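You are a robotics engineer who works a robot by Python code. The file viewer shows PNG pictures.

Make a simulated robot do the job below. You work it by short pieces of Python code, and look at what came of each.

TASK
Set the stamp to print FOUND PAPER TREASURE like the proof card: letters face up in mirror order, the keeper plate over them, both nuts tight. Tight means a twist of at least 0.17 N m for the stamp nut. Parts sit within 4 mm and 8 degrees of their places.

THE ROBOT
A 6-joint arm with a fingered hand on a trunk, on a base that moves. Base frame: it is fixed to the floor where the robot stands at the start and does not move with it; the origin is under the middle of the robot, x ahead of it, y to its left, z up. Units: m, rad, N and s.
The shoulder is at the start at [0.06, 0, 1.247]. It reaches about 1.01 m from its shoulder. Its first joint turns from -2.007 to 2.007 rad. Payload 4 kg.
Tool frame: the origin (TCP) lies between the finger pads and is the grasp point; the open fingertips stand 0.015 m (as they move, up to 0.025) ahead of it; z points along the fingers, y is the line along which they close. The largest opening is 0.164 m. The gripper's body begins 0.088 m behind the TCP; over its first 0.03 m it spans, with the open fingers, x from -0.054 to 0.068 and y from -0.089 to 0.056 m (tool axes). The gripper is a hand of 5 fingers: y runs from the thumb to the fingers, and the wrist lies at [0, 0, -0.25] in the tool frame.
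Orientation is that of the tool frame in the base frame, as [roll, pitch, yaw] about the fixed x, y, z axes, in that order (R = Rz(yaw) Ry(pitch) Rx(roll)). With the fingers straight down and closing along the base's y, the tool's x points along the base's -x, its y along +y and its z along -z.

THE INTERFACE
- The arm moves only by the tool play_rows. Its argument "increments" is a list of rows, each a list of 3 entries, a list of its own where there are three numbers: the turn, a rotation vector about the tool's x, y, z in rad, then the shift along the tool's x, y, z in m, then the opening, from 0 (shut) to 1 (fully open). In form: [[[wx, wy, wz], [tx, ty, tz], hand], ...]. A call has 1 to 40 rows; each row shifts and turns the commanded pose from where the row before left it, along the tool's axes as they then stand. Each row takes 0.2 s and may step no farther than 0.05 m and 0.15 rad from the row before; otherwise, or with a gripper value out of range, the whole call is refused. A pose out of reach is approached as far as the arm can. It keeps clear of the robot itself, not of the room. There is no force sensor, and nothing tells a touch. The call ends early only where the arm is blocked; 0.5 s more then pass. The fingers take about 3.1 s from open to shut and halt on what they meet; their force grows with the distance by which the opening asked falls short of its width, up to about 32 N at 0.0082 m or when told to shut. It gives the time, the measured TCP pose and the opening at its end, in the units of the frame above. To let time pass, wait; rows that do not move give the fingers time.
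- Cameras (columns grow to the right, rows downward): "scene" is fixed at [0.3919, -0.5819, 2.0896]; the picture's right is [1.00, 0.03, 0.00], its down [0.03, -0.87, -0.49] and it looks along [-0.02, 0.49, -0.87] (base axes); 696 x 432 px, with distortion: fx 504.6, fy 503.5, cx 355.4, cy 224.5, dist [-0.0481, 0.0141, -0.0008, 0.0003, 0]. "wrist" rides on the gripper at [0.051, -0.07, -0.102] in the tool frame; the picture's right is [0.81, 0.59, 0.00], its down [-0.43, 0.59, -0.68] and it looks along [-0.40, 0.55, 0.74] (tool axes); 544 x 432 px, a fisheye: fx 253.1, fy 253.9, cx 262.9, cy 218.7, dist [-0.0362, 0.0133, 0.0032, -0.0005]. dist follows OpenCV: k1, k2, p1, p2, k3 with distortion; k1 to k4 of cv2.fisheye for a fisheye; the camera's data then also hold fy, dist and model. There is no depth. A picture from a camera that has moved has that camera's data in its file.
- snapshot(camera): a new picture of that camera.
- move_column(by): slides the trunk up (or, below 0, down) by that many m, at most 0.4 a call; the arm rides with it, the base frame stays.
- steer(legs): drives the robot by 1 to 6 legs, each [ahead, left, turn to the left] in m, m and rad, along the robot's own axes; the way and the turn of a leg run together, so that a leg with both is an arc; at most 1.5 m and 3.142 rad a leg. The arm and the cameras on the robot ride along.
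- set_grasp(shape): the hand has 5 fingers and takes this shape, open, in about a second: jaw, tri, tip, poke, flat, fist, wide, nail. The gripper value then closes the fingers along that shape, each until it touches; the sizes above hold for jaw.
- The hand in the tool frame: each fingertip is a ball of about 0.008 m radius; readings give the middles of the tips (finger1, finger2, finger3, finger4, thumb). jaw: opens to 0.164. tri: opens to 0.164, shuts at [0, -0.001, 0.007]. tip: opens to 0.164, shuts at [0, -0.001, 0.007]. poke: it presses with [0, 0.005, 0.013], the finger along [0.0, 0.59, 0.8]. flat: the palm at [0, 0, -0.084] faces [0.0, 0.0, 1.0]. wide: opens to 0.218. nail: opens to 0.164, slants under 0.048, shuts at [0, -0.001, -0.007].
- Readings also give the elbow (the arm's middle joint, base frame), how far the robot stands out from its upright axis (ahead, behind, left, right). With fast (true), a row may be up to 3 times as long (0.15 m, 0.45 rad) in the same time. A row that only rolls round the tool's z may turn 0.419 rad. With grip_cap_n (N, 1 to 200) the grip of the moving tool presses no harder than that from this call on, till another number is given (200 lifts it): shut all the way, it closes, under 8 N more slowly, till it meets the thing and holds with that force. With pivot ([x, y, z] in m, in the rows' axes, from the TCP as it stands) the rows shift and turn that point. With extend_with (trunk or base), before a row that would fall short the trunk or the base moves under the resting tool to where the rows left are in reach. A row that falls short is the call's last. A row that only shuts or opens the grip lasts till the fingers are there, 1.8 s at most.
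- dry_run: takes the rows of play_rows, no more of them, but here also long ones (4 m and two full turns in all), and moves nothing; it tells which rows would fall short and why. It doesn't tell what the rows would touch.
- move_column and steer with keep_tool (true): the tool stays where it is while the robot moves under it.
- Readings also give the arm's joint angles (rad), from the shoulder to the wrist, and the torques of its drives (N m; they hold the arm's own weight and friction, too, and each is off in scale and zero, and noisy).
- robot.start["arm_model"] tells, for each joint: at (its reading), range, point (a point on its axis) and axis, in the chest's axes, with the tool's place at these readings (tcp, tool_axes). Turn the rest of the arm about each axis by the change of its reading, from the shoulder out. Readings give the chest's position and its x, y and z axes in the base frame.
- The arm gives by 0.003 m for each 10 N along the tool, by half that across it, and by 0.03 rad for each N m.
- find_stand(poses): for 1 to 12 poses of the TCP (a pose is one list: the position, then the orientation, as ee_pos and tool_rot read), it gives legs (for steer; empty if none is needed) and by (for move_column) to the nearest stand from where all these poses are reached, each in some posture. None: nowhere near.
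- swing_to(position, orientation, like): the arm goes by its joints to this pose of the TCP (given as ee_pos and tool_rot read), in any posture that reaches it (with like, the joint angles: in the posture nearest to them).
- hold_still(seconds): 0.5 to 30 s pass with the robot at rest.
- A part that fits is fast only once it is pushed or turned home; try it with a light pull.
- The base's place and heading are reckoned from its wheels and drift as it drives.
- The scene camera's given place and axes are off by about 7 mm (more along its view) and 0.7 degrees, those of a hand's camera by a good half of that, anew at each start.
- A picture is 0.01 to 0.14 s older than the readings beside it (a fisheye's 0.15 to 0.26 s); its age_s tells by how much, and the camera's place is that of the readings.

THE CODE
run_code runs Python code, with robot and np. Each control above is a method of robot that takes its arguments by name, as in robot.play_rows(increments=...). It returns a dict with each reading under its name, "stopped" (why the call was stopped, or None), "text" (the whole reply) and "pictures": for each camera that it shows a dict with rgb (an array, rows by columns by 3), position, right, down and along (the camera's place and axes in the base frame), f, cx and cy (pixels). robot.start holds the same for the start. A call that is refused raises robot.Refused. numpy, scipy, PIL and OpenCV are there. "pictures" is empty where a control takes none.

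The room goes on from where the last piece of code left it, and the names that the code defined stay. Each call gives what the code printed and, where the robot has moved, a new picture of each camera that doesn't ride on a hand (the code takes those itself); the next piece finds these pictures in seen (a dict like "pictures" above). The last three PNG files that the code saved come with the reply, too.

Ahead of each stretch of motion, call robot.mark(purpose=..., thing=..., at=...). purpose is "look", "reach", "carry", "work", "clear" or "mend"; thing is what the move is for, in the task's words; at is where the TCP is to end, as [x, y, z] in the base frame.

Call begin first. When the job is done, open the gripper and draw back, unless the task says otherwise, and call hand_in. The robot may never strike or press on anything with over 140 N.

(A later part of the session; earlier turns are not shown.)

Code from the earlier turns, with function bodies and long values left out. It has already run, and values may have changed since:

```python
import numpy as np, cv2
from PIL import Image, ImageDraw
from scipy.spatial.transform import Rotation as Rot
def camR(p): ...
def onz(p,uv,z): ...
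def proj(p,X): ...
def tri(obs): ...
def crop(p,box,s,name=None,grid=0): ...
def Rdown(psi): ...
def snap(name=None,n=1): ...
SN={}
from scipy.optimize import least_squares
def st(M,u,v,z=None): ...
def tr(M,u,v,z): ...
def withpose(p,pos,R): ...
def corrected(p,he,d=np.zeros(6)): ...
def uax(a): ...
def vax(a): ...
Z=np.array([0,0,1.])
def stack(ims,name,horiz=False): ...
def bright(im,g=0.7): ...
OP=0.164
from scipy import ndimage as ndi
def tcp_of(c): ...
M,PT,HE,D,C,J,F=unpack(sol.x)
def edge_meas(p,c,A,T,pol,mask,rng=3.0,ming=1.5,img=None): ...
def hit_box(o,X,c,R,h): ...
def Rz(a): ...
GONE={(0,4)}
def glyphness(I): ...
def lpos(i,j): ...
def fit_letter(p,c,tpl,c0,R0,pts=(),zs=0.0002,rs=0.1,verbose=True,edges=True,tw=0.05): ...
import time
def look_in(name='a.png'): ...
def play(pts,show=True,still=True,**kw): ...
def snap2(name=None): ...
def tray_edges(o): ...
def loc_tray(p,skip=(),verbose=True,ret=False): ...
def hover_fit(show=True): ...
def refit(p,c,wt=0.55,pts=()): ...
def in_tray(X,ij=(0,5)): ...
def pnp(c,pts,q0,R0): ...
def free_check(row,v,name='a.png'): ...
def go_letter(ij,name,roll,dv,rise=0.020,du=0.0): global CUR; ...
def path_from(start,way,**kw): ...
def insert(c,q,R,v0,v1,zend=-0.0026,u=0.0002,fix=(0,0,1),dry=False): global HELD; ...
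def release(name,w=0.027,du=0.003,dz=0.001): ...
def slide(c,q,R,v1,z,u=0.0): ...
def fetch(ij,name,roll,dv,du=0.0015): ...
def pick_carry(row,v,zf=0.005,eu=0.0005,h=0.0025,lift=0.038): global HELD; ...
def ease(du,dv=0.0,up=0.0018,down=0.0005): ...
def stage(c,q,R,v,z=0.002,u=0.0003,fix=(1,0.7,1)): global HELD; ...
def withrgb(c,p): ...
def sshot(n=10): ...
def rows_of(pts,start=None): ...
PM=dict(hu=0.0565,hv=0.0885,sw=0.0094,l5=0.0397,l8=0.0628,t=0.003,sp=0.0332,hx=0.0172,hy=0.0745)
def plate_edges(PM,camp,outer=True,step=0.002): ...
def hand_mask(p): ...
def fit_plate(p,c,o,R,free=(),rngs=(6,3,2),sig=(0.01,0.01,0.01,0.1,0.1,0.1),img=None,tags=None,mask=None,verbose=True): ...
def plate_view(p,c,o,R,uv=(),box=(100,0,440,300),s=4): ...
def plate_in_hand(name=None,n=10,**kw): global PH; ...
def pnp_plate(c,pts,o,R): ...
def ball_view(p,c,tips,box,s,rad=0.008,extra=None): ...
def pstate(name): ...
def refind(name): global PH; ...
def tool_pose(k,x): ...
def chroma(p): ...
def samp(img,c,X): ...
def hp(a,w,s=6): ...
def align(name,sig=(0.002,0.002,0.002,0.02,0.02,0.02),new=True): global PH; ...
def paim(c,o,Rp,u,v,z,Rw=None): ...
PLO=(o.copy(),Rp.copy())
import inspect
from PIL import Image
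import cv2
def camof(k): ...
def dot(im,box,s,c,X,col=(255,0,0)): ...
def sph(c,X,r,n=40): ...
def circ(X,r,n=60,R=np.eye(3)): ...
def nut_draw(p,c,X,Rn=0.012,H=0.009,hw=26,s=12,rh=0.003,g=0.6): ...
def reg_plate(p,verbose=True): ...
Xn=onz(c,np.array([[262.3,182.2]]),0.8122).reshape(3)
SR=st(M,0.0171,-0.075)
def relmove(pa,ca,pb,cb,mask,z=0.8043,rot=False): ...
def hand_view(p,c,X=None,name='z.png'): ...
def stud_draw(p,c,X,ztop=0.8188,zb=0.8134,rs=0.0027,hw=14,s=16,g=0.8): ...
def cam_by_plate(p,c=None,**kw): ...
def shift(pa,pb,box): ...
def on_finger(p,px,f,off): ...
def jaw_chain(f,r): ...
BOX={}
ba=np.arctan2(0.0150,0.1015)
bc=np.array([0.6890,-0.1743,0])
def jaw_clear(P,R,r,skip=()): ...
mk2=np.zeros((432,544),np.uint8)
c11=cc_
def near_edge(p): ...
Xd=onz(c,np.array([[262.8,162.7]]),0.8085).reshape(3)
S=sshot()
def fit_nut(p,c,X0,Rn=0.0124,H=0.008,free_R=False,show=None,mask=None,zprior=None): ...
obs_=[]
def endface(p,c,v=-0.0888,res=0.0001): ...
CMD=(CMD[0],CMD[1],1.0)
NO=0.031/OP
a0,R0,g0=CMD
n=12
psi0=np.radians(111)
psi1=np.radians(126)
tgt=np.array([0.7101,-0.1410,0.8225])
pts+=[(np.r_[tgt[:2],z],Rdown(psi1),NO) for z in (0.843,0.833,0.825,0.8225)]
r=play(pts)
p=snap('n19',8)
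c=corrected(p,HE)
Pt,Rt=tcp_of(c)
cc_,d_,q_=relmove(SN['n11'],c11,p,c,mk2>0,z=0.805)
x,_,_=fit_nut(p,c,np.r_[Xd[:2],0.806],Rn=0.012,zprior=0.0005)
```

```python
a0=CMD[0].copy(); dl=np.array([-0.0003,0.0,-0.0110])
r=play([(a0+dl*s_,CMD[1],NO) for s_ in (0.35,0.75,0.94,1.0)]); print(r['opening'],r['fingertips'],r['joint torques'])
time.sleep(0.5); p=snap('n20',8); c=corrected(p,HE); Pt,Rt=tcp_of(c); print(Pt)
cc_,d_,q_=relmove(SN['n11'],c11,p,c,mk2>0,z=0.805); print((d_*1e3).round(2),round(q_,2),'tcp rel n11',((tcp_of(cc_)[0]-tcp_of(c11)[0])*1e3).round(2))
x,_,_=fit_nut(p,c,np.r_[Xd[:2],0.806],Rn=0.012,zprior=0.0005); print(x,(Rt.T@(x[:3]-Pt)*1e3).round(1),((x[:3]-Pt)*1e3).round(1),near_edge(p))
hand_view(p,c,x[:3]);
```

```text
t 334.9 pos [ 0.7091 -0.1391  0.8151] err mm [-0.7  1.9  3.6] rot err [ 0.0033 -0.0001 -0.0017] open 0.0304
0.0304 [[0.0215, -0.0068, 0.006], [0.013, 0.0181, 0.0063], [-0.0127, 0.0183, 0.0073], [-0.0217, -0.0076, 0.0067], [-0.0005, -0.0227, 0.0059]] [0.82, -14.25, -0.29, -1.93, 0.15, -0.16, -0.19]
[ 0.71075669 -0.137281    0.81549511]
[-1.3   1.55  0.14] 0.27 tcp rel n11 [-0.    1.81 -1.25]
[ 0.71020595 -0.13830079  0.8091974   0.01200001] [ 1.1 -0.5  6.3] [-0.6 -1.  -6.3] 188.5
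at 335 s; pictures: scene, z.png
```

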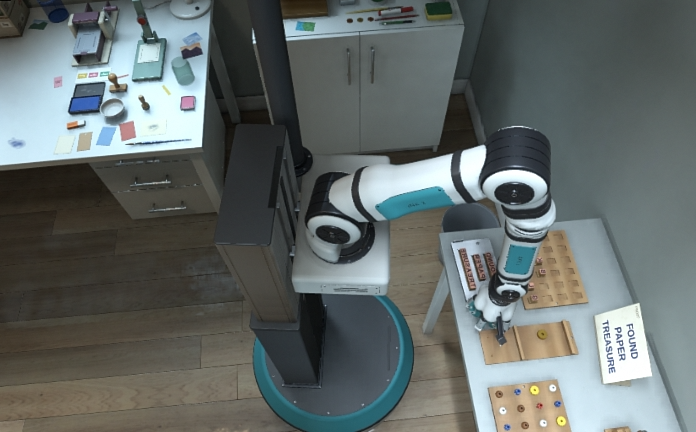

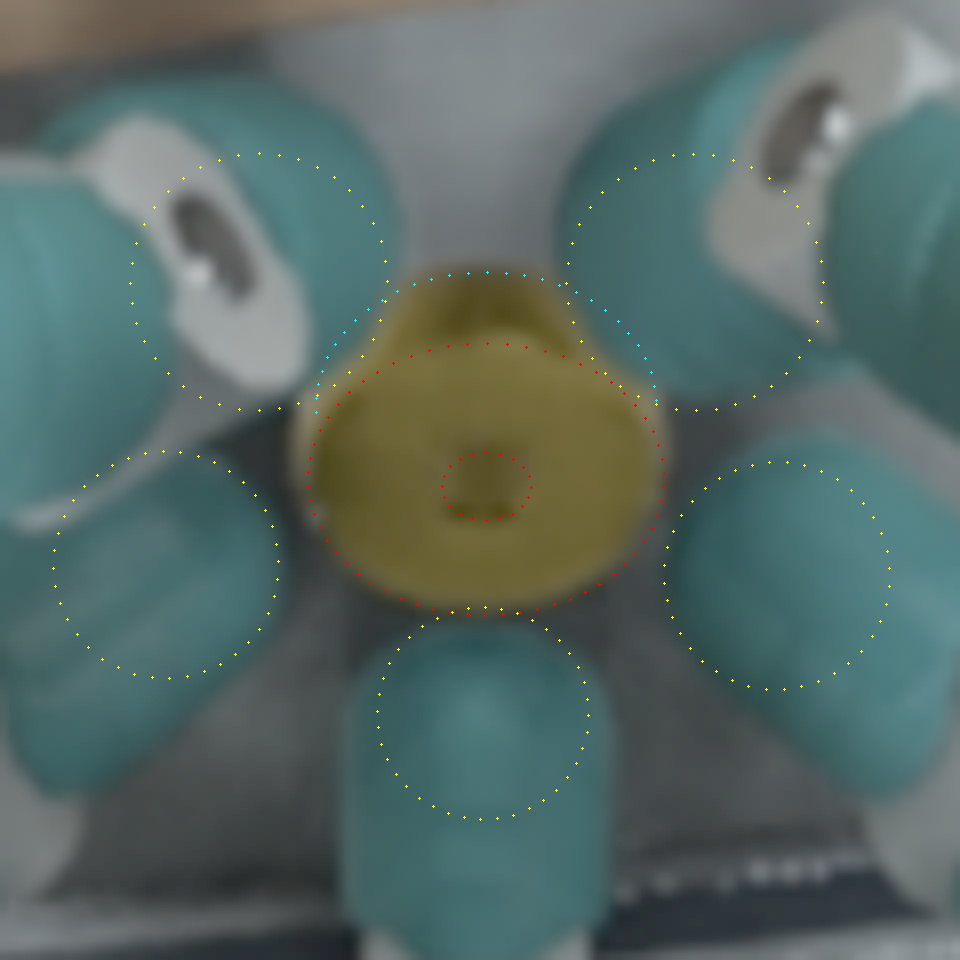

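```python
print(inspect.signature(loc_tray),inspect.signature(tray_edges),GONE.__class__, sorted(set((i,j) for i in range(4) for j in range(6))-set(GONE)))
E=tray_edges(M,SN['n9']['position']) if len(inspect.signature(tray_edges).parameters)==2 else None
print(type(E),len(E) if E is not None else None,[np.shape(e) for e in E[0]] if E is not None else None)
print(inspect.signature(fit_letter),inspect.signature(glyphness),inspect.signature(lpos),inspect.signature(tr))
```

```text
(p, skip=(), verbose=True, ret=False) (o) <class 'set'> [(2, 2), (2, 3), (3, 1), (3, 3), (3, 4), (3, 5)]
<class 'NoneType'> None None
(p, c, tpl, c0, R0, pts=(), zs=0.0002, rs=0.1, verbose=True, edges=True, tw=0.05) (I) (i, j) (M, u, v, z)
at 335 s; pictures: none, as the robot has not moved
```

```python
E=tray_edges(SN['n9']['position']); print(type(E),len(E),[np.shape(e) for e in E[0]] if isinstance(E[0],tuple) else [np.shape(e) for e in E])
PC_=[[(92,432),(98,330),(122,245),(138,200),(160,178),(172,163),(200,162),(215,163),(235,158),(262,163),(275,157),(300,155),(352,166),(390,200),(408,270),(425,330),(432,432)]]
PJ=[[(92,432),(95,330),(110,235),(120,185),(140,160),(165,150),(205,155),(230,150),(262,160),(285,148),(320,143),(365,155),(404,190),(418,270),(428,330),(432,432)]]
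PO=[[(90,432),(68,220),(66,165),(86,130),(108,100),(118,66),(150,56),(173,78),(173,115),(152,150),(147,185),(178,330),(187,365),(245,365),(245,272),(282,272),(282,365),(343,365),(346,338),(368,225),(395,175),(388,140),(383,60),(400,25),(470,30),(485,200),(440,432)]]
def pmask(p,polys):
    m=np.zeros((432,544),np.uint8)
    for q in polys: cv2.fillPoly(m,[np.array(q,np.int32)],1)
    a=p['rgb'].astype(float); teal=ndi.binary_dilation(ndi.binary_opening((a[...,1]>a[...,0]*1.25+3)&(a[...,1]>a[...,2]*0.93),iterations=2),iterations=4)
    vv,uu=np.mgrid[:432,:544]; return (m>0)|teal|(np.hypot(uu-p['cx'],vv-p['cy'])>262)
def world_edges(o):
    Et=tray_edges(o); Et=[np.concatenate(x) for x in zip(*Et)] if isinstance(Et[0],tuple) else Et
    A,T,Pq,tag=plate_edges(PM,PLO[1].T@(o-PLO[0])); A=PLO[0]+A@PLO[1].T; T=T@PLO[1].T; Pq=Pq@PLO[1].T
    keep=np.ones(len(A),bool)
    for nm,(q,a,h) in BOX.items():
        if nm[0] in 'Lt': keep&=~hit_box(o,A,q,Rz(a),h+[0.001,0.001,0.0005])
    return Et[:3],(A[keep],T[keep],Pq[keep],tag[keep])
def reg(p,polys,use=('tray','plate'),verbose=True,c0=None,srot=0.002):
    c0=corrected(p,HE) if c0 is None else c0; mask=pmask(p,polys); d=np.zeros(6)
    cam=lambda d:withpose(c0,c0['position']+d[:3],Rot.from_rotvec(d[3:]).as_matrix()@camR(c0))
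    for rng in (5,2.5,1.5):
        c=cam(d); Et,Ep=world_edges(c['position']); L=[]
        if 'tray' in use: L.append((Et[0],Et[1],Et[2],np.full(len(Et[0]),-1)))
        if 'plate' in use: L.append((Ep[0],Ep[1],Ep[2]*0,Ep[3]))
        A,T,Pq,tag=[np.concatenate(x) for x in zip(*L)]
        i,uv,n,g=edge_meas(p,c,A,T,Pq,mask,rng); w=np.minimum(g/6,1)
        f=lambda d:np.r_[((proj(cam(d),A[i])-uv)*n).sum(1)*w/0.6,d/np.array([.002,.002,.001]+[srot]*3)]
        s_=least_squares(f,d,x_scale=1e-3,loss='cauchy' if rng<4 else 'soft_l1'); d=s_.x
    e=s_.fun[:-6]/w*0.6
    if verbose: print('reg',len(i),(d*1e3).round(1),'med',np.median(np.abs(e)).round(2),{int(t):(int((tag[i]==t).sum()),round(float(np.median(e[tag[i]==t])),2)) for t in np.unique(tag[i]) if t<0 or t>=30})
    return cam(d)
for k,po in (('n9',PC_),('n17',PO),('n16',PJ),('n0',PO),('p14',PO),('n10',PJ)):
    print(k); 
    for use in (('tray',),('plate',),('tray','plate')):
        try: cc_=reg(SN[k],po,use)
        except Exception as e: print('fail',use,e)
    C[k+'r']=cc_
```

```text
<class 'list'> 2 [(45, 3), (45, 3), (45, 3)]
n9
reg 29 [-1.6  9.3 -0.1 -0.1  0.4  0.2] med 0.08 {-1: (29, 0.02)}
reg 42 [ 1.4 -2.6 -0.1 -0.2 -0.3  0.6] med 0.09 {31: (16, -0.09), 32: (26, -0.01)}
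reg 74 [ 9.1 -7.3 -0.4 31.3 29.6 32.7] med 0.21 {-1: (31, 0.02), 31: (17, 0.01), 32: (26, -0.05)}
n17
reg 81 [  1.5   2.6 -10.4  -0.9 -24.6  -0.4] med 0.1 {-1: (81, -0.01)}
reg 289 [ 1.3 -2.3 -0.2 -5.8  0.5  5.6] med 0.21 {30: (76, -0.08), 31: (68, -0.02), 32: (35, 0.44), 33: (9, 0.1)}
reg 371 [ 0.9 -2.2 -1.3 -0.8 -1.9  6.2] med 0.21 {-1: (81, 0.08), 30: (76, -0.1), 31: (67, -0.15), 32: (32, 1.04), 33: (9, 0.65)}
n16
reg 48 [ 9.8 -0.5  0.1 -0.5 -0.2  0.1] med 0.11 {-1: (48, -0.01)}
numpy/_core/fromnumeric.py:3860: RuntimeWarning: Mean of empty slice.
  return _methods._mean(a, axis=axis, dtype=dtype,
numpy/_core/_methods.py:144: RuntimeWarning: invalid value encountered in scalar divide
  ret = ret.dtype.type(ret / rcount)
reg 0 [0. 0. 0. 0. 0. 0.] med nan {}
reg 48 [ 9.8 -0.5  0.1 -0.5 -0.2  0.1] med 0.11 {-1: (48, -0.01)}
n0
reg 68 [-14.   10.8  10.8   0.4  -0.4  -0.3] med 0.09 {-1: (68, -0.01)}
reg 362 [-1.2  0.5 -0.2 -2.5 -0.6  4.3] med 0.18 {30: (63, 0.1), 31: (81, -0.01), 32: (35, 0.08), 33: (18, 0.14)}
reg 431 [-1.   0.5 -0.  -2.2  0.4  3.3] med 0.17 {-1: (69, -0.03), 30: (63, 0.1), 31: (81, -0.01), 32: (35, 0.05), 33: (18, 0.17)}
p14
reg 49 [-12.2  11.    6.5   1.6  -0.3  -0.5] med 0.11 {-1: (49, -0.01)}
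reg 255 [-0.8  1.  -0.5  0.2 -0.1  4.7] med 0.19 {30: (54, 0.19), 31: (22, -0.15), 32: (25, 0.06)}
reg 300 [-0.7  0.9 -0.3  0.6  1.1  4.1] med 0.18 {-1: (45, 0.04), 30: (54, 0.19), 31: (22, -0.11), 32: (25, 0.05)}
n10
reg 50 [ 6.1 -3.   0.1 -0.4  0.2 -0.7] med 0.1 {-1: (50, 0.0)}
reg 0 [0. 0. 0. 0. 0. 0.] med nan {}
reg 50 [ 6.1 -3.   0.1 -0.4  0.2 -0.7] med 0.1 {-1: (50, 0.0)}
at 335 s; pictures: none, as the robot has not moved
```

```python
C['n9r']=reg(SN['n9'],PC_,('plate',),srot=0.001)
cs={'n9':C['n9r'],'n17':C['n17r'],'n0':C['n0'],'p14':C['p14']}
for k in ('n10','n11','n20'): cs[k]=corrected(SN[k],HE)
ims=[np.array(stud_draw(SN[k],cs[k],SR,ztop=0.8203,rs=0.003,hw=11,s=16,g=0.8)) for k in ('n9','n17','n10','n11','n0','p14')]
Image.fromarray(np.vstack([np.hstack(ims[:3]),np.hstack(ims[3:])])).save('z.png')
box=(180,100,350,200); im=bright(crop(SN['n9'],box,7,None,0),0.9); Et,Ep=world_edges(cs['n9']['position']); dot(im,box,7,cs['n9'],Ep[0]); im.save('y.png')
```

```text
reg 42 [ 1.4 -2.6 -0.1 -0.  -0.1  0.2] med 0.1 {31: (16, -0.11), 32: (26, -0.0)}
at 335 s; pictures: z.png, y.png
```

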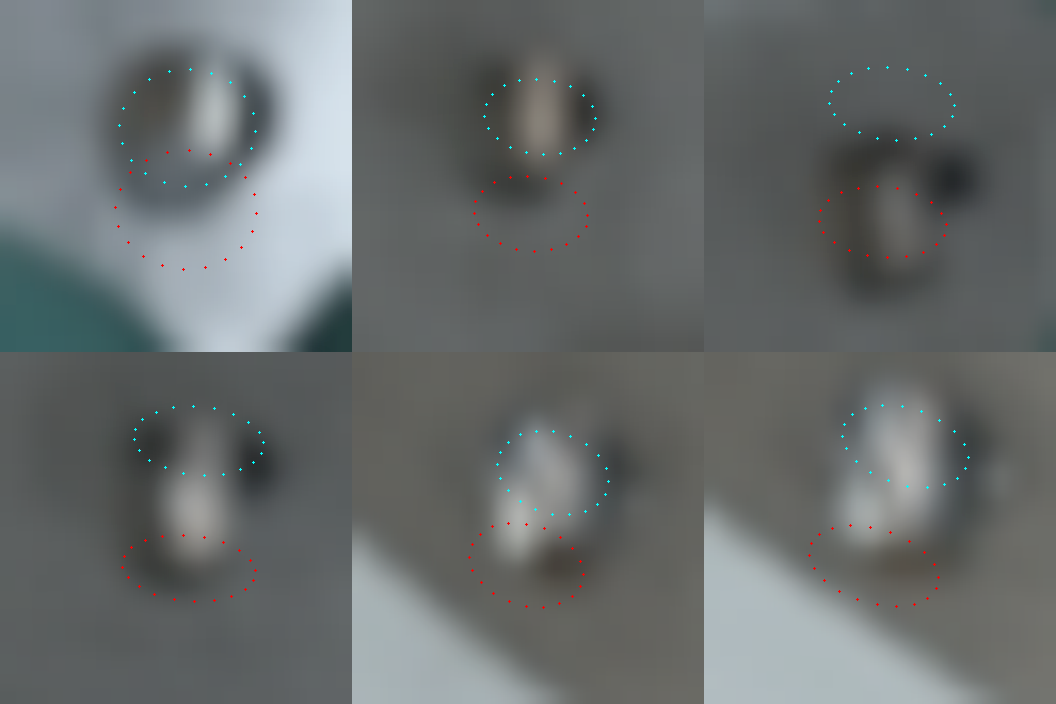

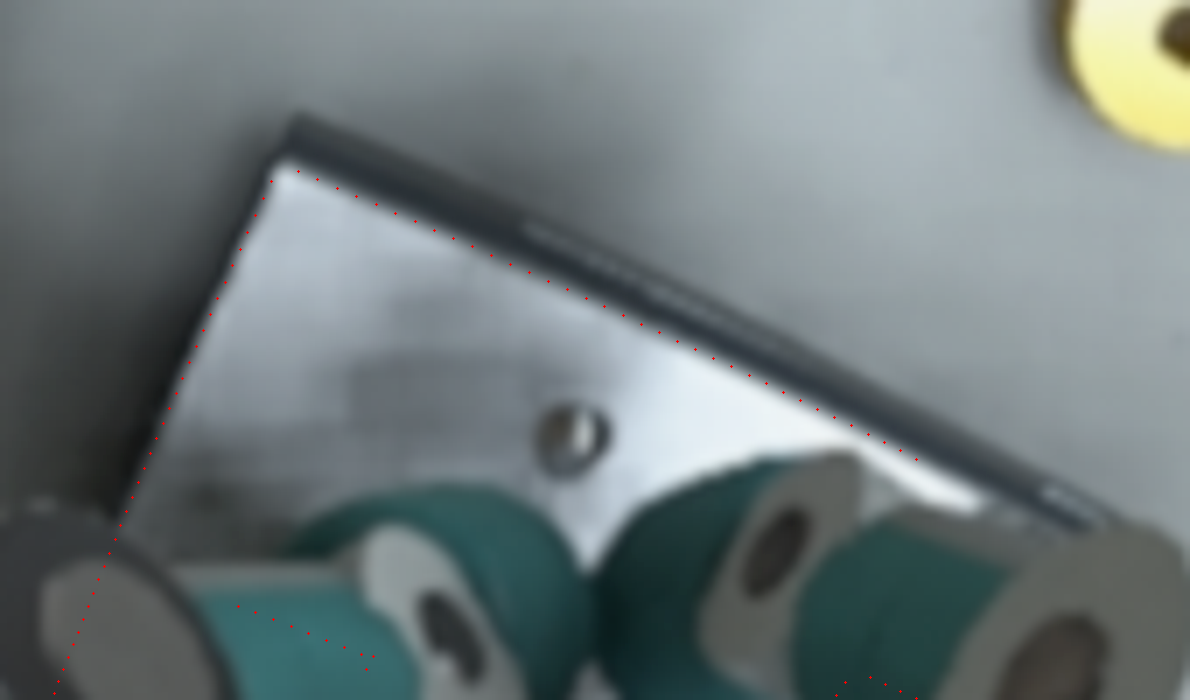

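```python
robot.mark(purpose='reach',thing='nut 1',at=[0.7095,-0.1385,0.8145])
a0=CMD[0].copy(); NC=0.008/OP; a1=a0+[0,-0.0006,0.0014]
r=play([(a1,CMD[1],NO),(a1,CMD[1],NC)],still=False,grip_cap_n=3); print(r['opening'],r['fingertips'],r['joint torques'])
time.sleep(0.4); p=snap('n21',6); c=corrected(p,HE); Pt,Rt=tcp_of(c); print(Pt,near_edge(p))
cc_,d_,q_=relmove(SN['n11'],c11,p,c,mk2>0,z=0.805); print((d_*1e3).round(2),round(q_,2),'tcp rel n11',((tcp_of(cc_)[0]-tcp_of(c11)[0])*1e3).round(2))
box=(225,165,305,245)
Image.fromarray(np.hstack([np.array(bright(crop(SN[k],box,7,None,0),0.55)) for k in ('n12','n21')])).save('z.png')
```

```text
t 335.8 pos [ 0.7091 -0.1382  0.8161] err mm [-0.7  3.4  3.2] rot err [ 0.0039 -0.0009 -0.0017] open 0.0173
0.0173 [[0.0177, -0.0048, 0.0087], [0.0108, 0.016, 0.0079], [-0.0112, 0.0141, 0.0076], [-0.0165, -0.0043, 0.0087], [-0.0003, -0.0195, 0.0069]] [1.32, -13.77, -0.16, -2.13, 0.04, 0.09, -0.03]
[ 0.70972423 -0.13825834  0.81758656] 189.65
[-0.58  2.04 -0.79] 0.45 tcp rel n11 [-0.32  1.33 -0.09]
at 336 s; pictures: scene, z.png
```

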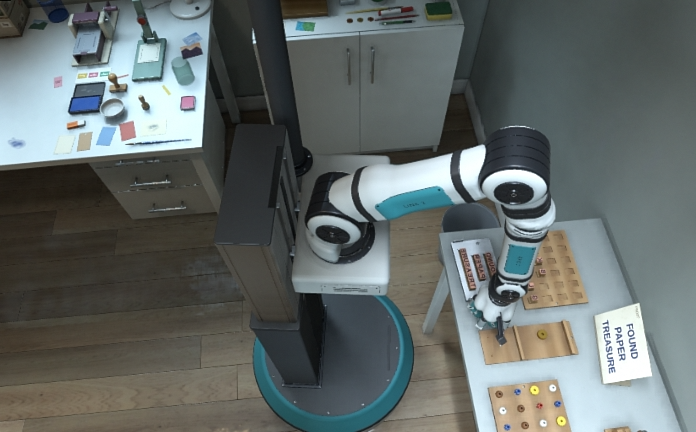

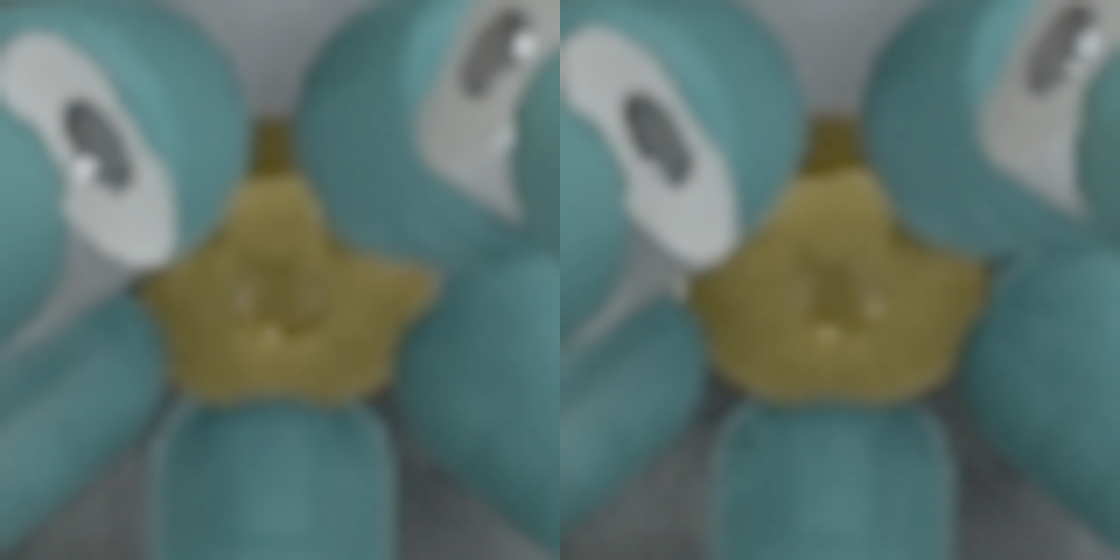

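```python
a0=CMD[0].copy()
r=play([(a0+[0,0,z],CMD[1],NC) for z in (0.001,0.0018)]); print(r['opening'],r['fingertips'],r['joint torques'])
time.sleep(0.4); p=snap('n22',6); c=corrected(p,HE); Pt,Rt=tcp_of(c); print(Pt,near_edge(p))
cc_,d_,q_=relmove(SN['n11'],c11,p,c,mk2>0,z=0.805); print((d_*1e3).round(2),round(q_,2),'tcp rel n11',((tcp_of(cc_)[0]-tcp_of(c11)[0])*1e3).round(2))
Image.fromarray(np.hstack([np.array(bright(crop(SN[k],box,6,None,0),0.55)) for k in ('n14','n21','n22')])).save('z.png')
```

```text
t 336.5 pos [ 0.7092 -0.1394  0.8155] err mm [-0.6  2.2  0.8] rot err [ 0.0055  0.0003 -0.0017] open 0.0181
0.0181 [[0.0174, -0.0047, 0.0067], [0.0109, 0.0153, 0.0065], [-0.0102, 0.0148, 0.0068], [-0.0164, -0.0053, 0.007], [0.0004, -0.0166, 0.0069]] [1.55, -16.74, -0.15, -2.98, 0.18, -0.08, -0.18]
[ 0.7107291  -0.13778565  0.81514707] 190.0
[-1.38  1.31  1.55] 0.49 tcp rel n11 [-0.11  1.07 -0.19]
at 337 s; pictures: scene, z.png
```

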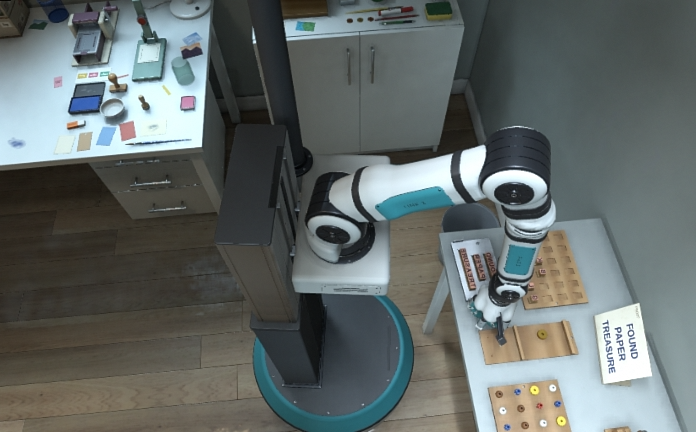

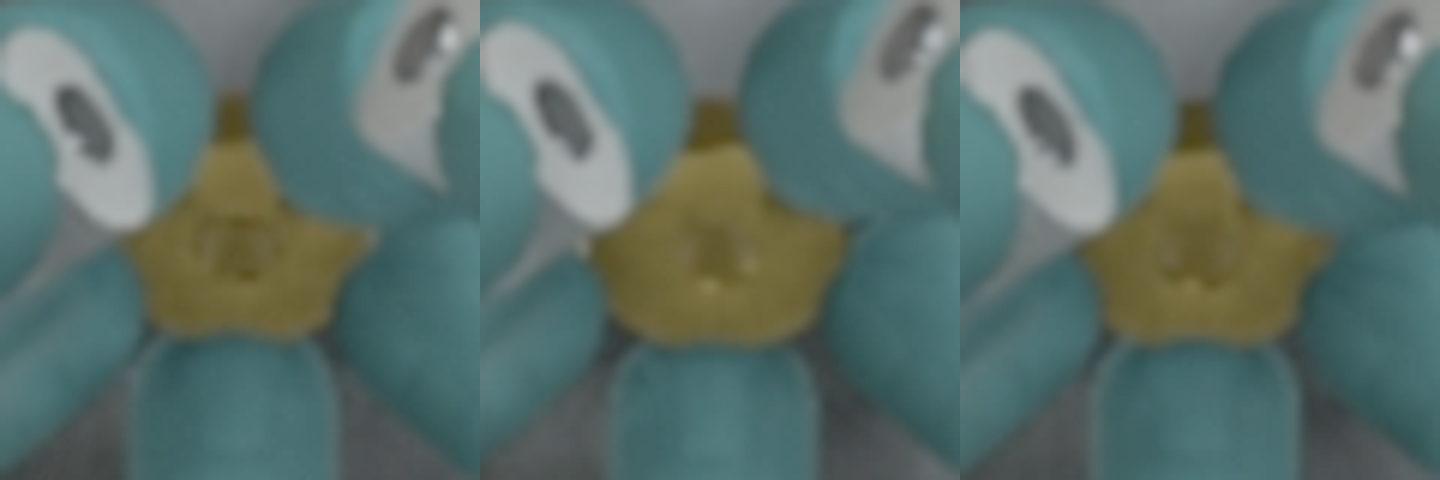

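```python
a0=CMD[0].copy(); tgt=SR[:2]-[-0.0005,0.0015]; psi0=np.radians(126); psi1=2.87
prof=[(0.0,0.0,a0[2]+0.007),(0.03,0.12,a0[2]+0.021),(0.25,0.34,0.846),(0.58,0.56,0.849),(0.87,0.78,0.848),(1.0,0.95,0.846),(1.0,1.0,0.8445),(1.0,1.0,0.8405),(1.0,1.0,0.837)]
pts=[(np.r_[a0[:2]+(tgt-a0[:2])*s_,z],Rdown(psi0+(psi1-psi0)*e_),NC) for s_,e_,z in prof]
print([jaw_clear(p_+[0,0.002,-0.002],R_,0.018) for p_,R_,g_ in pts])
robot.mark(purpose='carry',thing='nut 1',at=[SR[0],SR[1],0.838])
r=play(pts,still=False,grip_cap_n=2); print(r['opening'],r['fingertips'],r['joint torques'])
time.sleep(0.3); p=snap('n23',6); c=corrected(p,HE); Pt,Rt=tcp_of(c); print(Pt,near_edge(p))
bright(crop(p,(0,0,544,432),2,None,50),0.8).save('n23.png'); hand_view(p,c,Pt+Rt@[0,0,0.010]);
```

```text
[(9.7, 't', 'board'), (13.5, 'f3', 'tab-1'), (14.2, 'f3', 'tab-1'), (9.9, 'f2', 'tab-1'), (11.1, 'f2', 'tab-1'), (12.2, 'f3', 'L10'), (11.3, 'f3', 'L10'), (8.4, 'f3', 'L10'), (5.3, 'f3', 'L10')]
t 338.6 pos [ 0.7304 -0.0705  0.8392] err mm [0.6 1.  2.2] rot err [ 0.0009 -0.004  -0.0076] open 0.0171
0.0171 [[0.0163, -0.0045, 0.0061], [0.0095, 0.014, 0.0068], [-0.0091, 0.0142, 0.0075], [-0.017, -0.0045, 0.0062], [0.0004, -0.0166, 0.0069]] [1.02, -15.05, -0.01, -2.12, 0.2, 0.36, -0.17]
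[ 0.73028946 -0.06835059  0.83863294] 187.75
at 339 s; pictures: scene, n23.png, z.png
```

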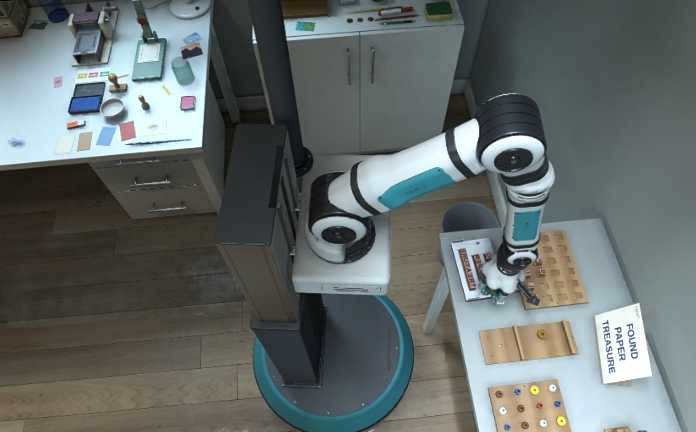

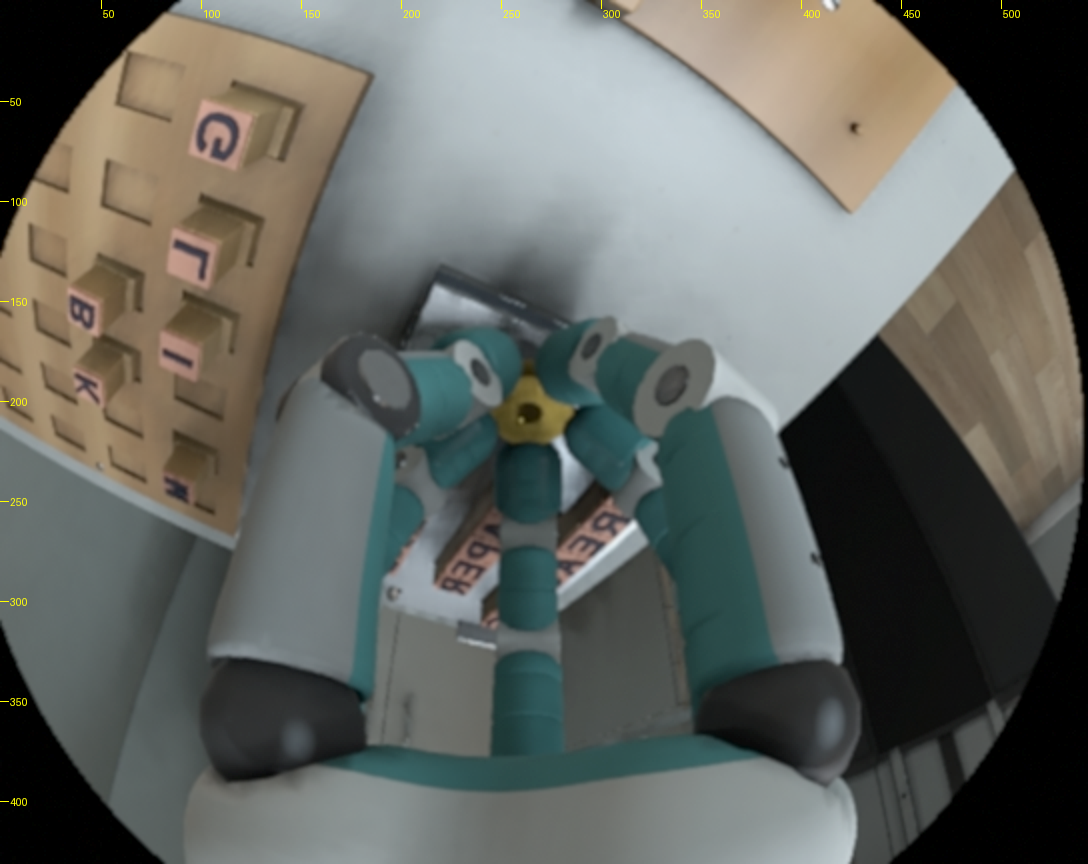

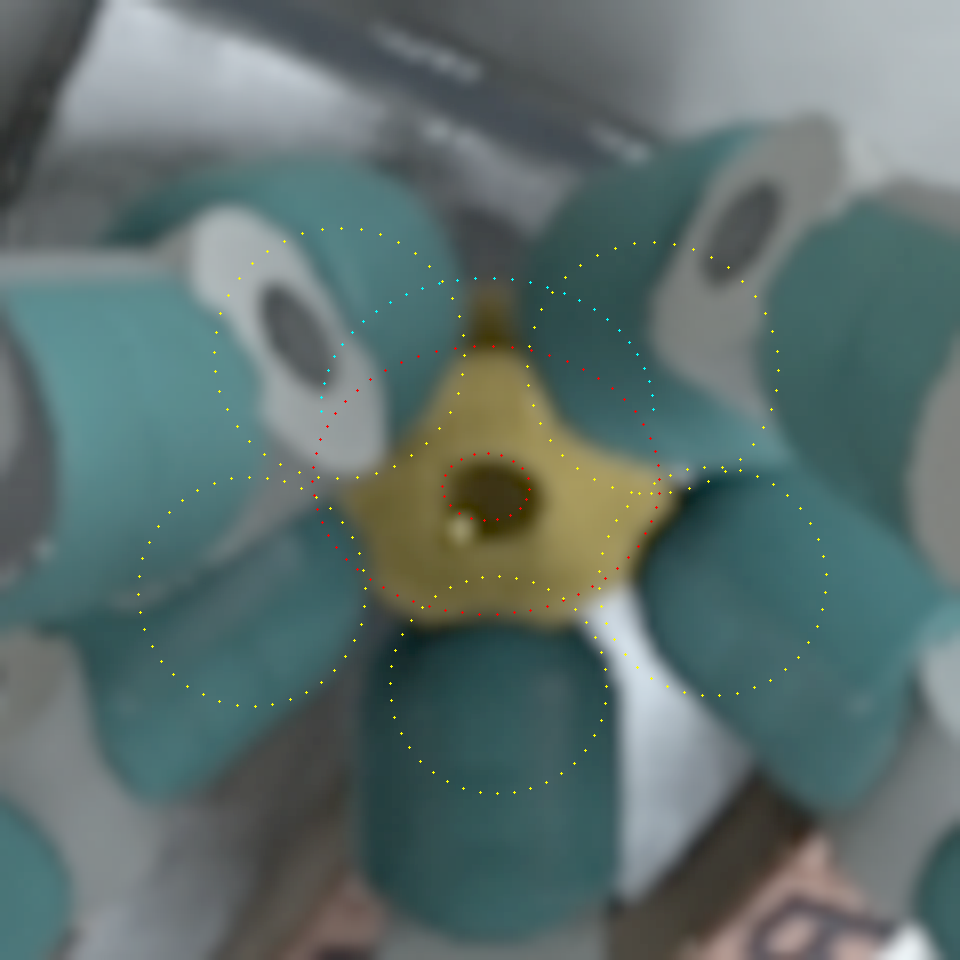

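```python
def relz(pa,ca,pb,cb,regions,maskb=None,rot=0.0015,verbose=True):
    """regions: [(polygon or mask in a, z)]; returns camera b matched to camera a"""
    def prep(p,sg):
        l=np.log(ndi.gaussian_filter(p['rgb'].astype(np.float32).mean(-1),sg)+8); h=l-ndi.gaussian_filter(l,4*sg)
        return h/np.sqrt(ndi.gaussian_filter(h*h,6)+0.03**2)
    cam=lambda d:withpose(cb,cb['position']+d[:3],Rot.from_rotvec(d[3:]).as_matrix()@camR(cb)); d=np.zeros(6)
    for sg in (2.0,0.8):
        ga,gb=prep(pa,sg),prep(pb,sg); X=[];I0=[];T=[]
        for k,(q,z) in enumerate(regions):
            if np.shape(q)==(432,544): m=q
            else: m=np.zeros((432,544),np.uint8); cv2.fillPoly(m,[np.array(q,np.int32)],1); m=m>0
            vv,uu=np.where(m); X.append(onz(ca,np.c_[uu,vv].astype(float),z)); I0.append(ga[vv,uu]); T.append(np.full(len(uu),k))
        X=np.concatenate(X); I0=np.concatenate(I0); T=np.concatenate(T)
        uv=proj(cam(d),X); ok=(uv[:,0]>3)&(uv[:,0]<540)&(uv[:,1]>3)&(uv[:,1]<428)
        if maskb is not None: ok[ok]&=~maskb[uv[ok,1].round().astype(int),uv[ok,0].round().astype(int)]
        X,I0,T=X[ok],I0[ok],T[ok]
        def f(d):
            uv=proj(cam(d),X); return np.r_[(ndi.map_coordinates(gb,[uv[:,1],uv[:,0]],order=1,mode='nearest')-I0)*0.3,d/np.array([.003,.003,.0015]+[rot]*3)]
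        s_=least_squares(f,d,x_scale=1e-3,loss='soft_l1',f_scale=0.15,jac=lambda d:np.array([(f(d+e*1e-4)-f(d-e*1e-4))/2e-4 for e in np.eye(6)]).T); d=s_.x
    if verbose: print('relz',(d*1e3).round(2),{int(k):(int((T==k).sum()),round(float(np.sqrt(np.mean(s_.fun[:-6][T==k]**2))/0.3/I0[T==k].std()),2)) for k in np.unique(T)})
    return cam(d)
def pinkmask(p):
    a=p['rgb'].astype(float); m=(a[...,0]>a[...,1]*1.13)&(a[...,2]>a[...,1]*0.86)&(a[...,0]>70)
    return ndi.binary_erosion(ndi.binary_fill_holes(ndi.binary_closing(ndi.binary_opening(m,iterations=1),iterations=4)),iterations=1)
pk9=pinkmask(SN['n9'])&~pmask(SN['n9'],PC_)
REG9=[([(217,124),(222,120),(262,137),(260,143),(224,129),(209,160),(203,157)],0.8134),(pk9,0.8283),
 ([(100,0),(198,33),(190,52),(184,50),(188,40),(100,9)],0.8066),([(78,18),(118,28),(108,58),(76,46)],0.806),([(68,64),(104,75),(98,102),(68,92)],0.806),
 ([(300,10),(330,25),(400,85),(440,28),(446,33),(400,97),(326,34),(296,18)],0.804)]
p=SN['n23']; c=relz(SN['n9'],C['n9r'],p,corrected(p,HE),REG9,pmask(p,PC_)); C['n23']=c; Pt,Rt=tcp_of(c); print(Pt,'tcp - stud',((Pt-SR)*1e3).round(2))
c_=reg(p,PC_,('plate',),srot=0.001); print(tcp_of(c_)[0])
a_=SN['n9']['rgb'].copy(); a_[pk9]=(0,255,0)
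for q,z in REG9:
    if np.shape(q)!=(432,544): cv2.polylines(a_,[np.array(q,np.int32)],True,(255,0,0))
Image.fromarray(a_).resize((1088,864)).save('m.png')
box=(190,120,340,250); im=bright(crop(p,box,7,None,0),0.7); Et,Ep=world_edges(c['position']); dot(im,box,7,c,Ep[0][Ep[3]>=30])
X=np.r_[SR[:2],0.829]; dot(im,box,7,c,circ(X,0.0118),(0,255,255)); dot(im,box,7,c,circ(X,0.0035,20),(0,255,255)); im.save('z.png')
```

```text
relz [ 1.3  -1.14  2.11 -0.03  5.1   3.2 ] {0: (491, 0.33), 1: (1558, 0.2), 2: (873, 0.29), 3: (642, 0.29), 4: (999, 0.24), 5: (1788, 0.22)}
[ 0.73086756 -0.06966838  0.84102185] tcp - stud [ 1.57  0.38 30.73]
reg 20 [ 0.4 -0.3 -0.1 -0.   0.  -0.1] med 0.18 {31: (7, 0.02), 32: (13, 0.05)}
[ 0.73070559 -0.06869339  0.83857767]
at 339 s; pictures: m.png, z.png
```

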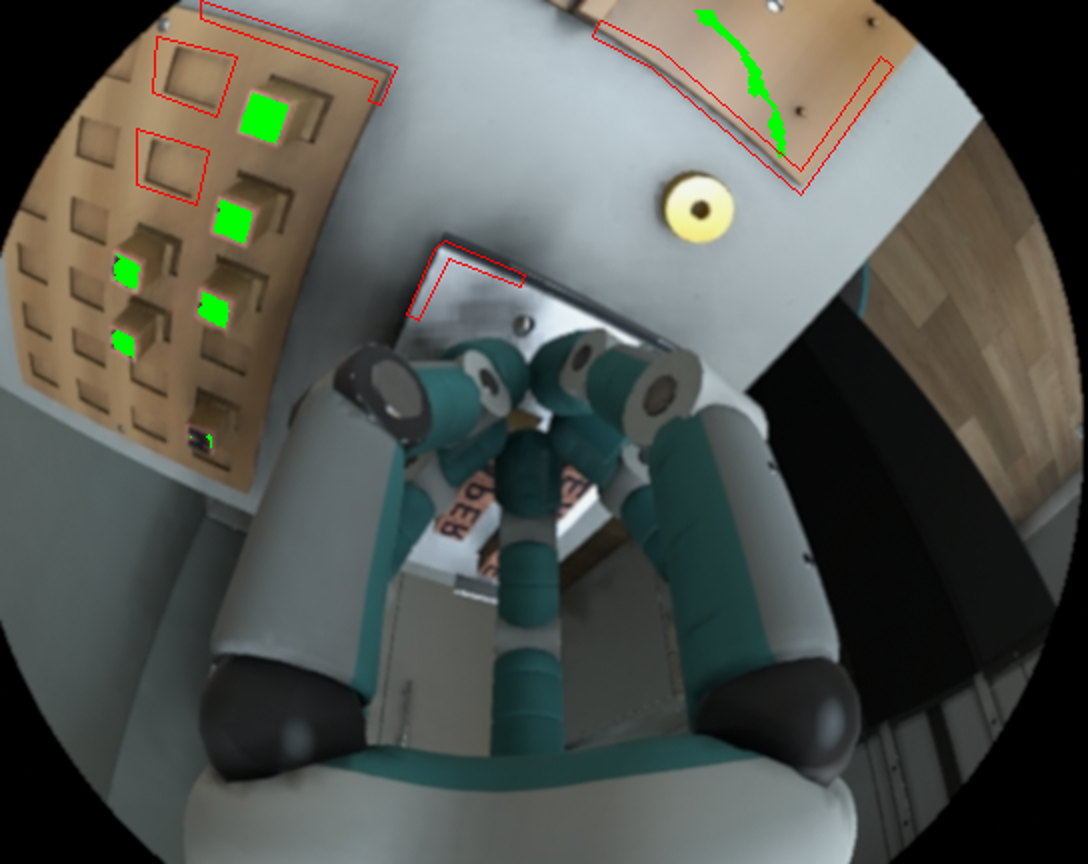

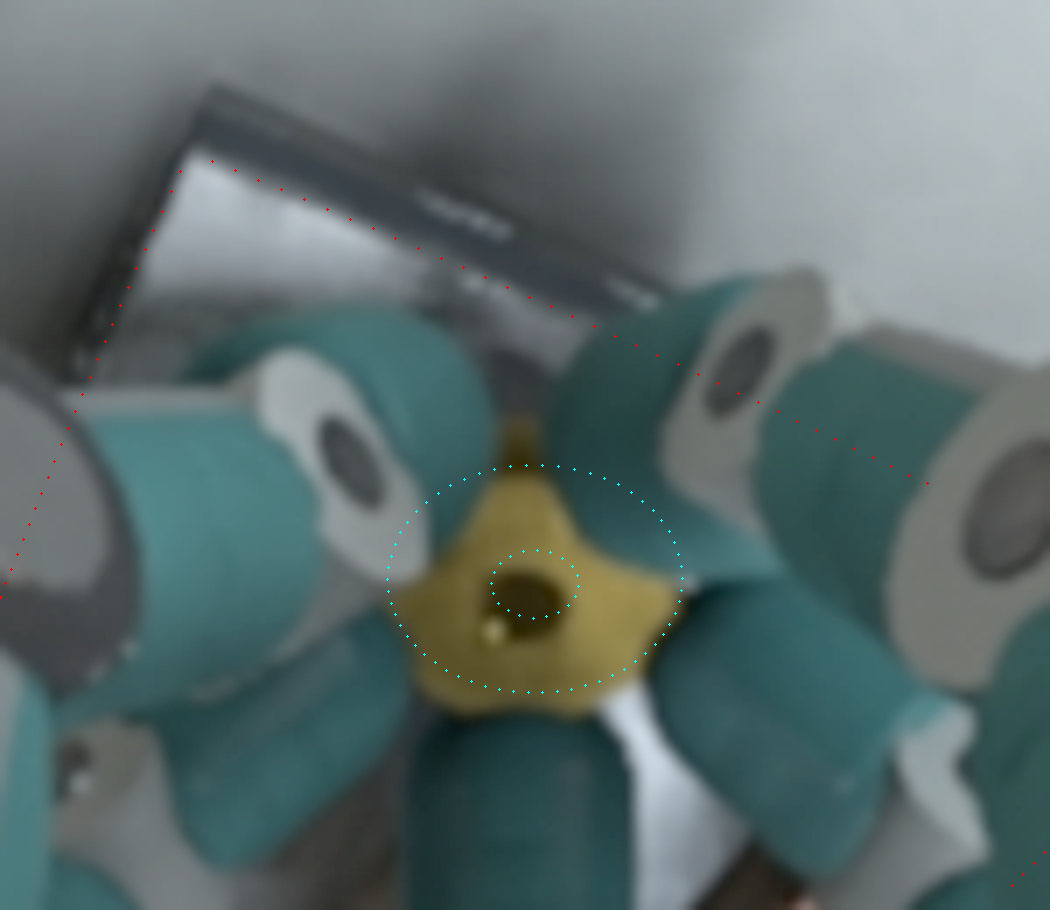

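```python
pk9[:,300:]=False; REG9[1]=(pk9,0.8283)
pk9b=pinkmask(SN['n9']); pk9b[:,:210]=False; pk9b[:,300:]=False; pk9b[:225]=False; pk9b[:,245:283]=False
PC2=[[(92,432),(98,330),(122,245),(138,200),(160,178),(172,163),(200,162),(215,163),(235,158),(262,163),(275,157),(300,155),(352,166),(390,200),(408,270),(425,330),(432,432),(345,432),(340,290),(315,245),(285,238),(283,432),(244,432),(244,240),(215,248),(195,285),(186,432)]]
for regs in (REG9,REG9+[(pk9b,0.8284)],REG9[1:5]+[(pk9b,0.8284)]):
    c=relz(SN['n9'],C['n9r'],p,corrected(p,HE),regs,pmask(p,PC2)); Pt,Rt=tcp_of(c); print(Pt,'tcp - stud',((Pt-SR)*1e3).round(2))
    for z in (0.829,0.830,0.831): print('  ',z,((onz(c,np.array([[264.6,206.1]]),z).reshape(3)-SR)*1e3).round(2))
print('tilt of tool',np.degrees(Rt[:2,2]))
box=(235,175,295,235)
Image.fromarray(np.hstack([np.array(bright(crop(SN[k],box,10,None,0),0.6)) for k in ('n22','n23')])).save('z.png')
```

```text
relz [ 1.3  -1.14  2.1  -0.03  5.05  3.2 ] {0: (491, 0.33), 1: (1136, 0.19), 2: (873, 0.29), 3: (642, 0.29), 4: (999, 0.24), 5: (1788, 0.22)}
[ 0.73086751 -0.06966818  0.84101446] tcp - stud [ 1.57  0.38 30.72]
   0.829 [-0.8   2.21 18.71]
   0.83 [-0.27  1.55 19.71]
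   0.831 [ 0.26  0.89 20.71]
relz [ 1.15 -1.04  2.1  -0.82  3.83  3.08] {0: (491, 0.35), 1: (1136, 0.19), 2: (873, 0.28), 3: (642, 0.29), 4: (999, 0.24), 5: (1788, 0.22), 6: (465, 0.43)}
[ 0.73084336 -0.0696378   0.84088143] tcp - stud [ 1.55  0.41 30.59]
   0.829 [-0.74  2.14 18.71]
   0.83 [-0.21  1.49 19.71]
   0.831 [ 0.32  0.83 20.71]
relz [ 1.15 -1.21  1.7   1.37  3.16  2.97] {0: (1136, 0.17), 1: (872, 0.27), 2: (646, 0.29), 3: (1000, 0.24), 4: (465, 0.44)}
[ 0.73092205 -0.06958959  0.84060301] tcp - stud [ 1.63  0.46 30.31]
   0.829 [-0.51  2.04 18.71]
   0.83 [ 0.02  1.37 19.71]
   0.831 [ 0.55  0.71 20.71]
tilt of tool [0.14107001 0.18865021]
at 339 s; pictures: z.png
```

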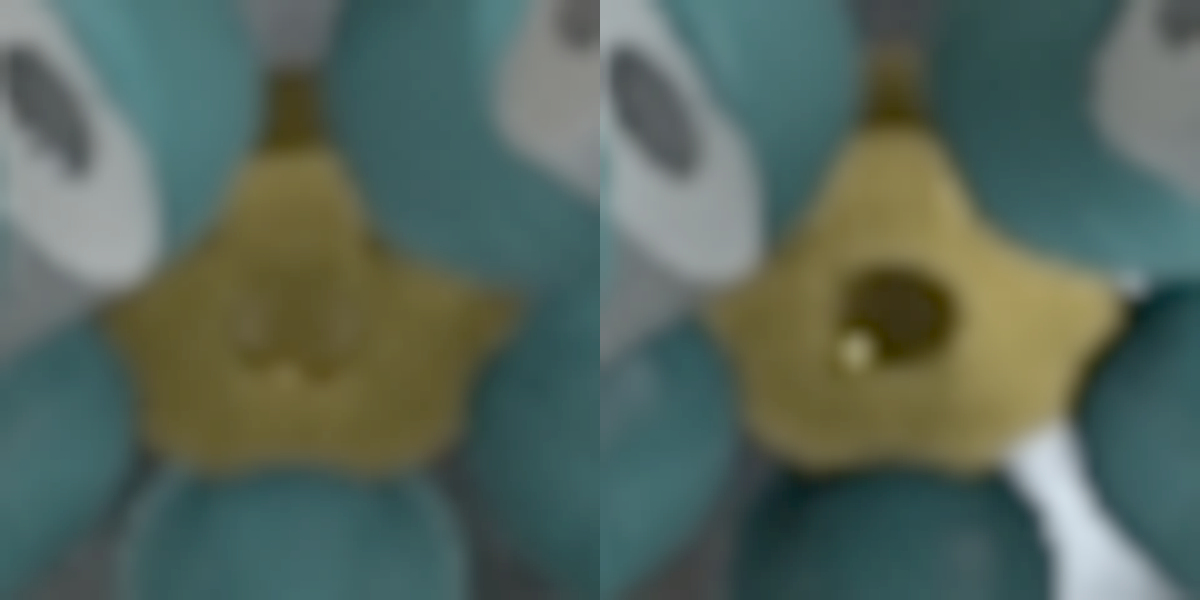

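```python
robot.mark(purpose='work',thing='nut 1',at=[SR[0],SR[1],0.838])
a0=CMD[0].copy(); a1=a0+[-0.0010,-0.0005,0]; PS=2.87
pts=[(a0+(a1-a0)*0.6,Rdown(PS),NC),(a1,Rdown(PS-0.08),NC)]
for d_ in (0.25,0.5,0.8,1.1,1.4,1.57): pts.append((a1,Rdown(PS-d_),NC))
r=play(pts,grip_cap_n=5); PS-=1.57; print(r['opening'],r['fingertips'],r['joint angles'],r['joint torques'])
time.sleep(0.3); p=snap('n24',6); c=corrected(p,HE); Pt,Rt=tcp_of(c); print(Pt,near_edge(p))
bright(crop(p,(0,0,544,432),2,None,50),0.8).save('n24.png'); hand_view(p,c,Pt+Rt@[0,0,0.008]);
```

```text
t 340.6 pos [ 0.7307 -0.0698  0.8403] err mm [1.9 2.2 3.3] rot err [-0.0037 -0.0073  0.0032] open 0.0164
0.0164 [[0.0128, -0.0043, 0.0051], [0.0078, 0.012, 0.0058], [-0.0079, 0.0107, 0.0042], [-0.0131, -0.0051, 0.004], [0.0001, -0.0125, 0.0049]] [-0.024, 0.754, 0.0, 2.171, -0.009, 0.208, -1.272] [0.79, -13.85, -0.21, -1.77, 0.29, 0.47, -0.14]
[ 0.72867917 -0.06926794  0.84022386] 187.55
at 341 s; pictures: scene, n24.png, z.png
```

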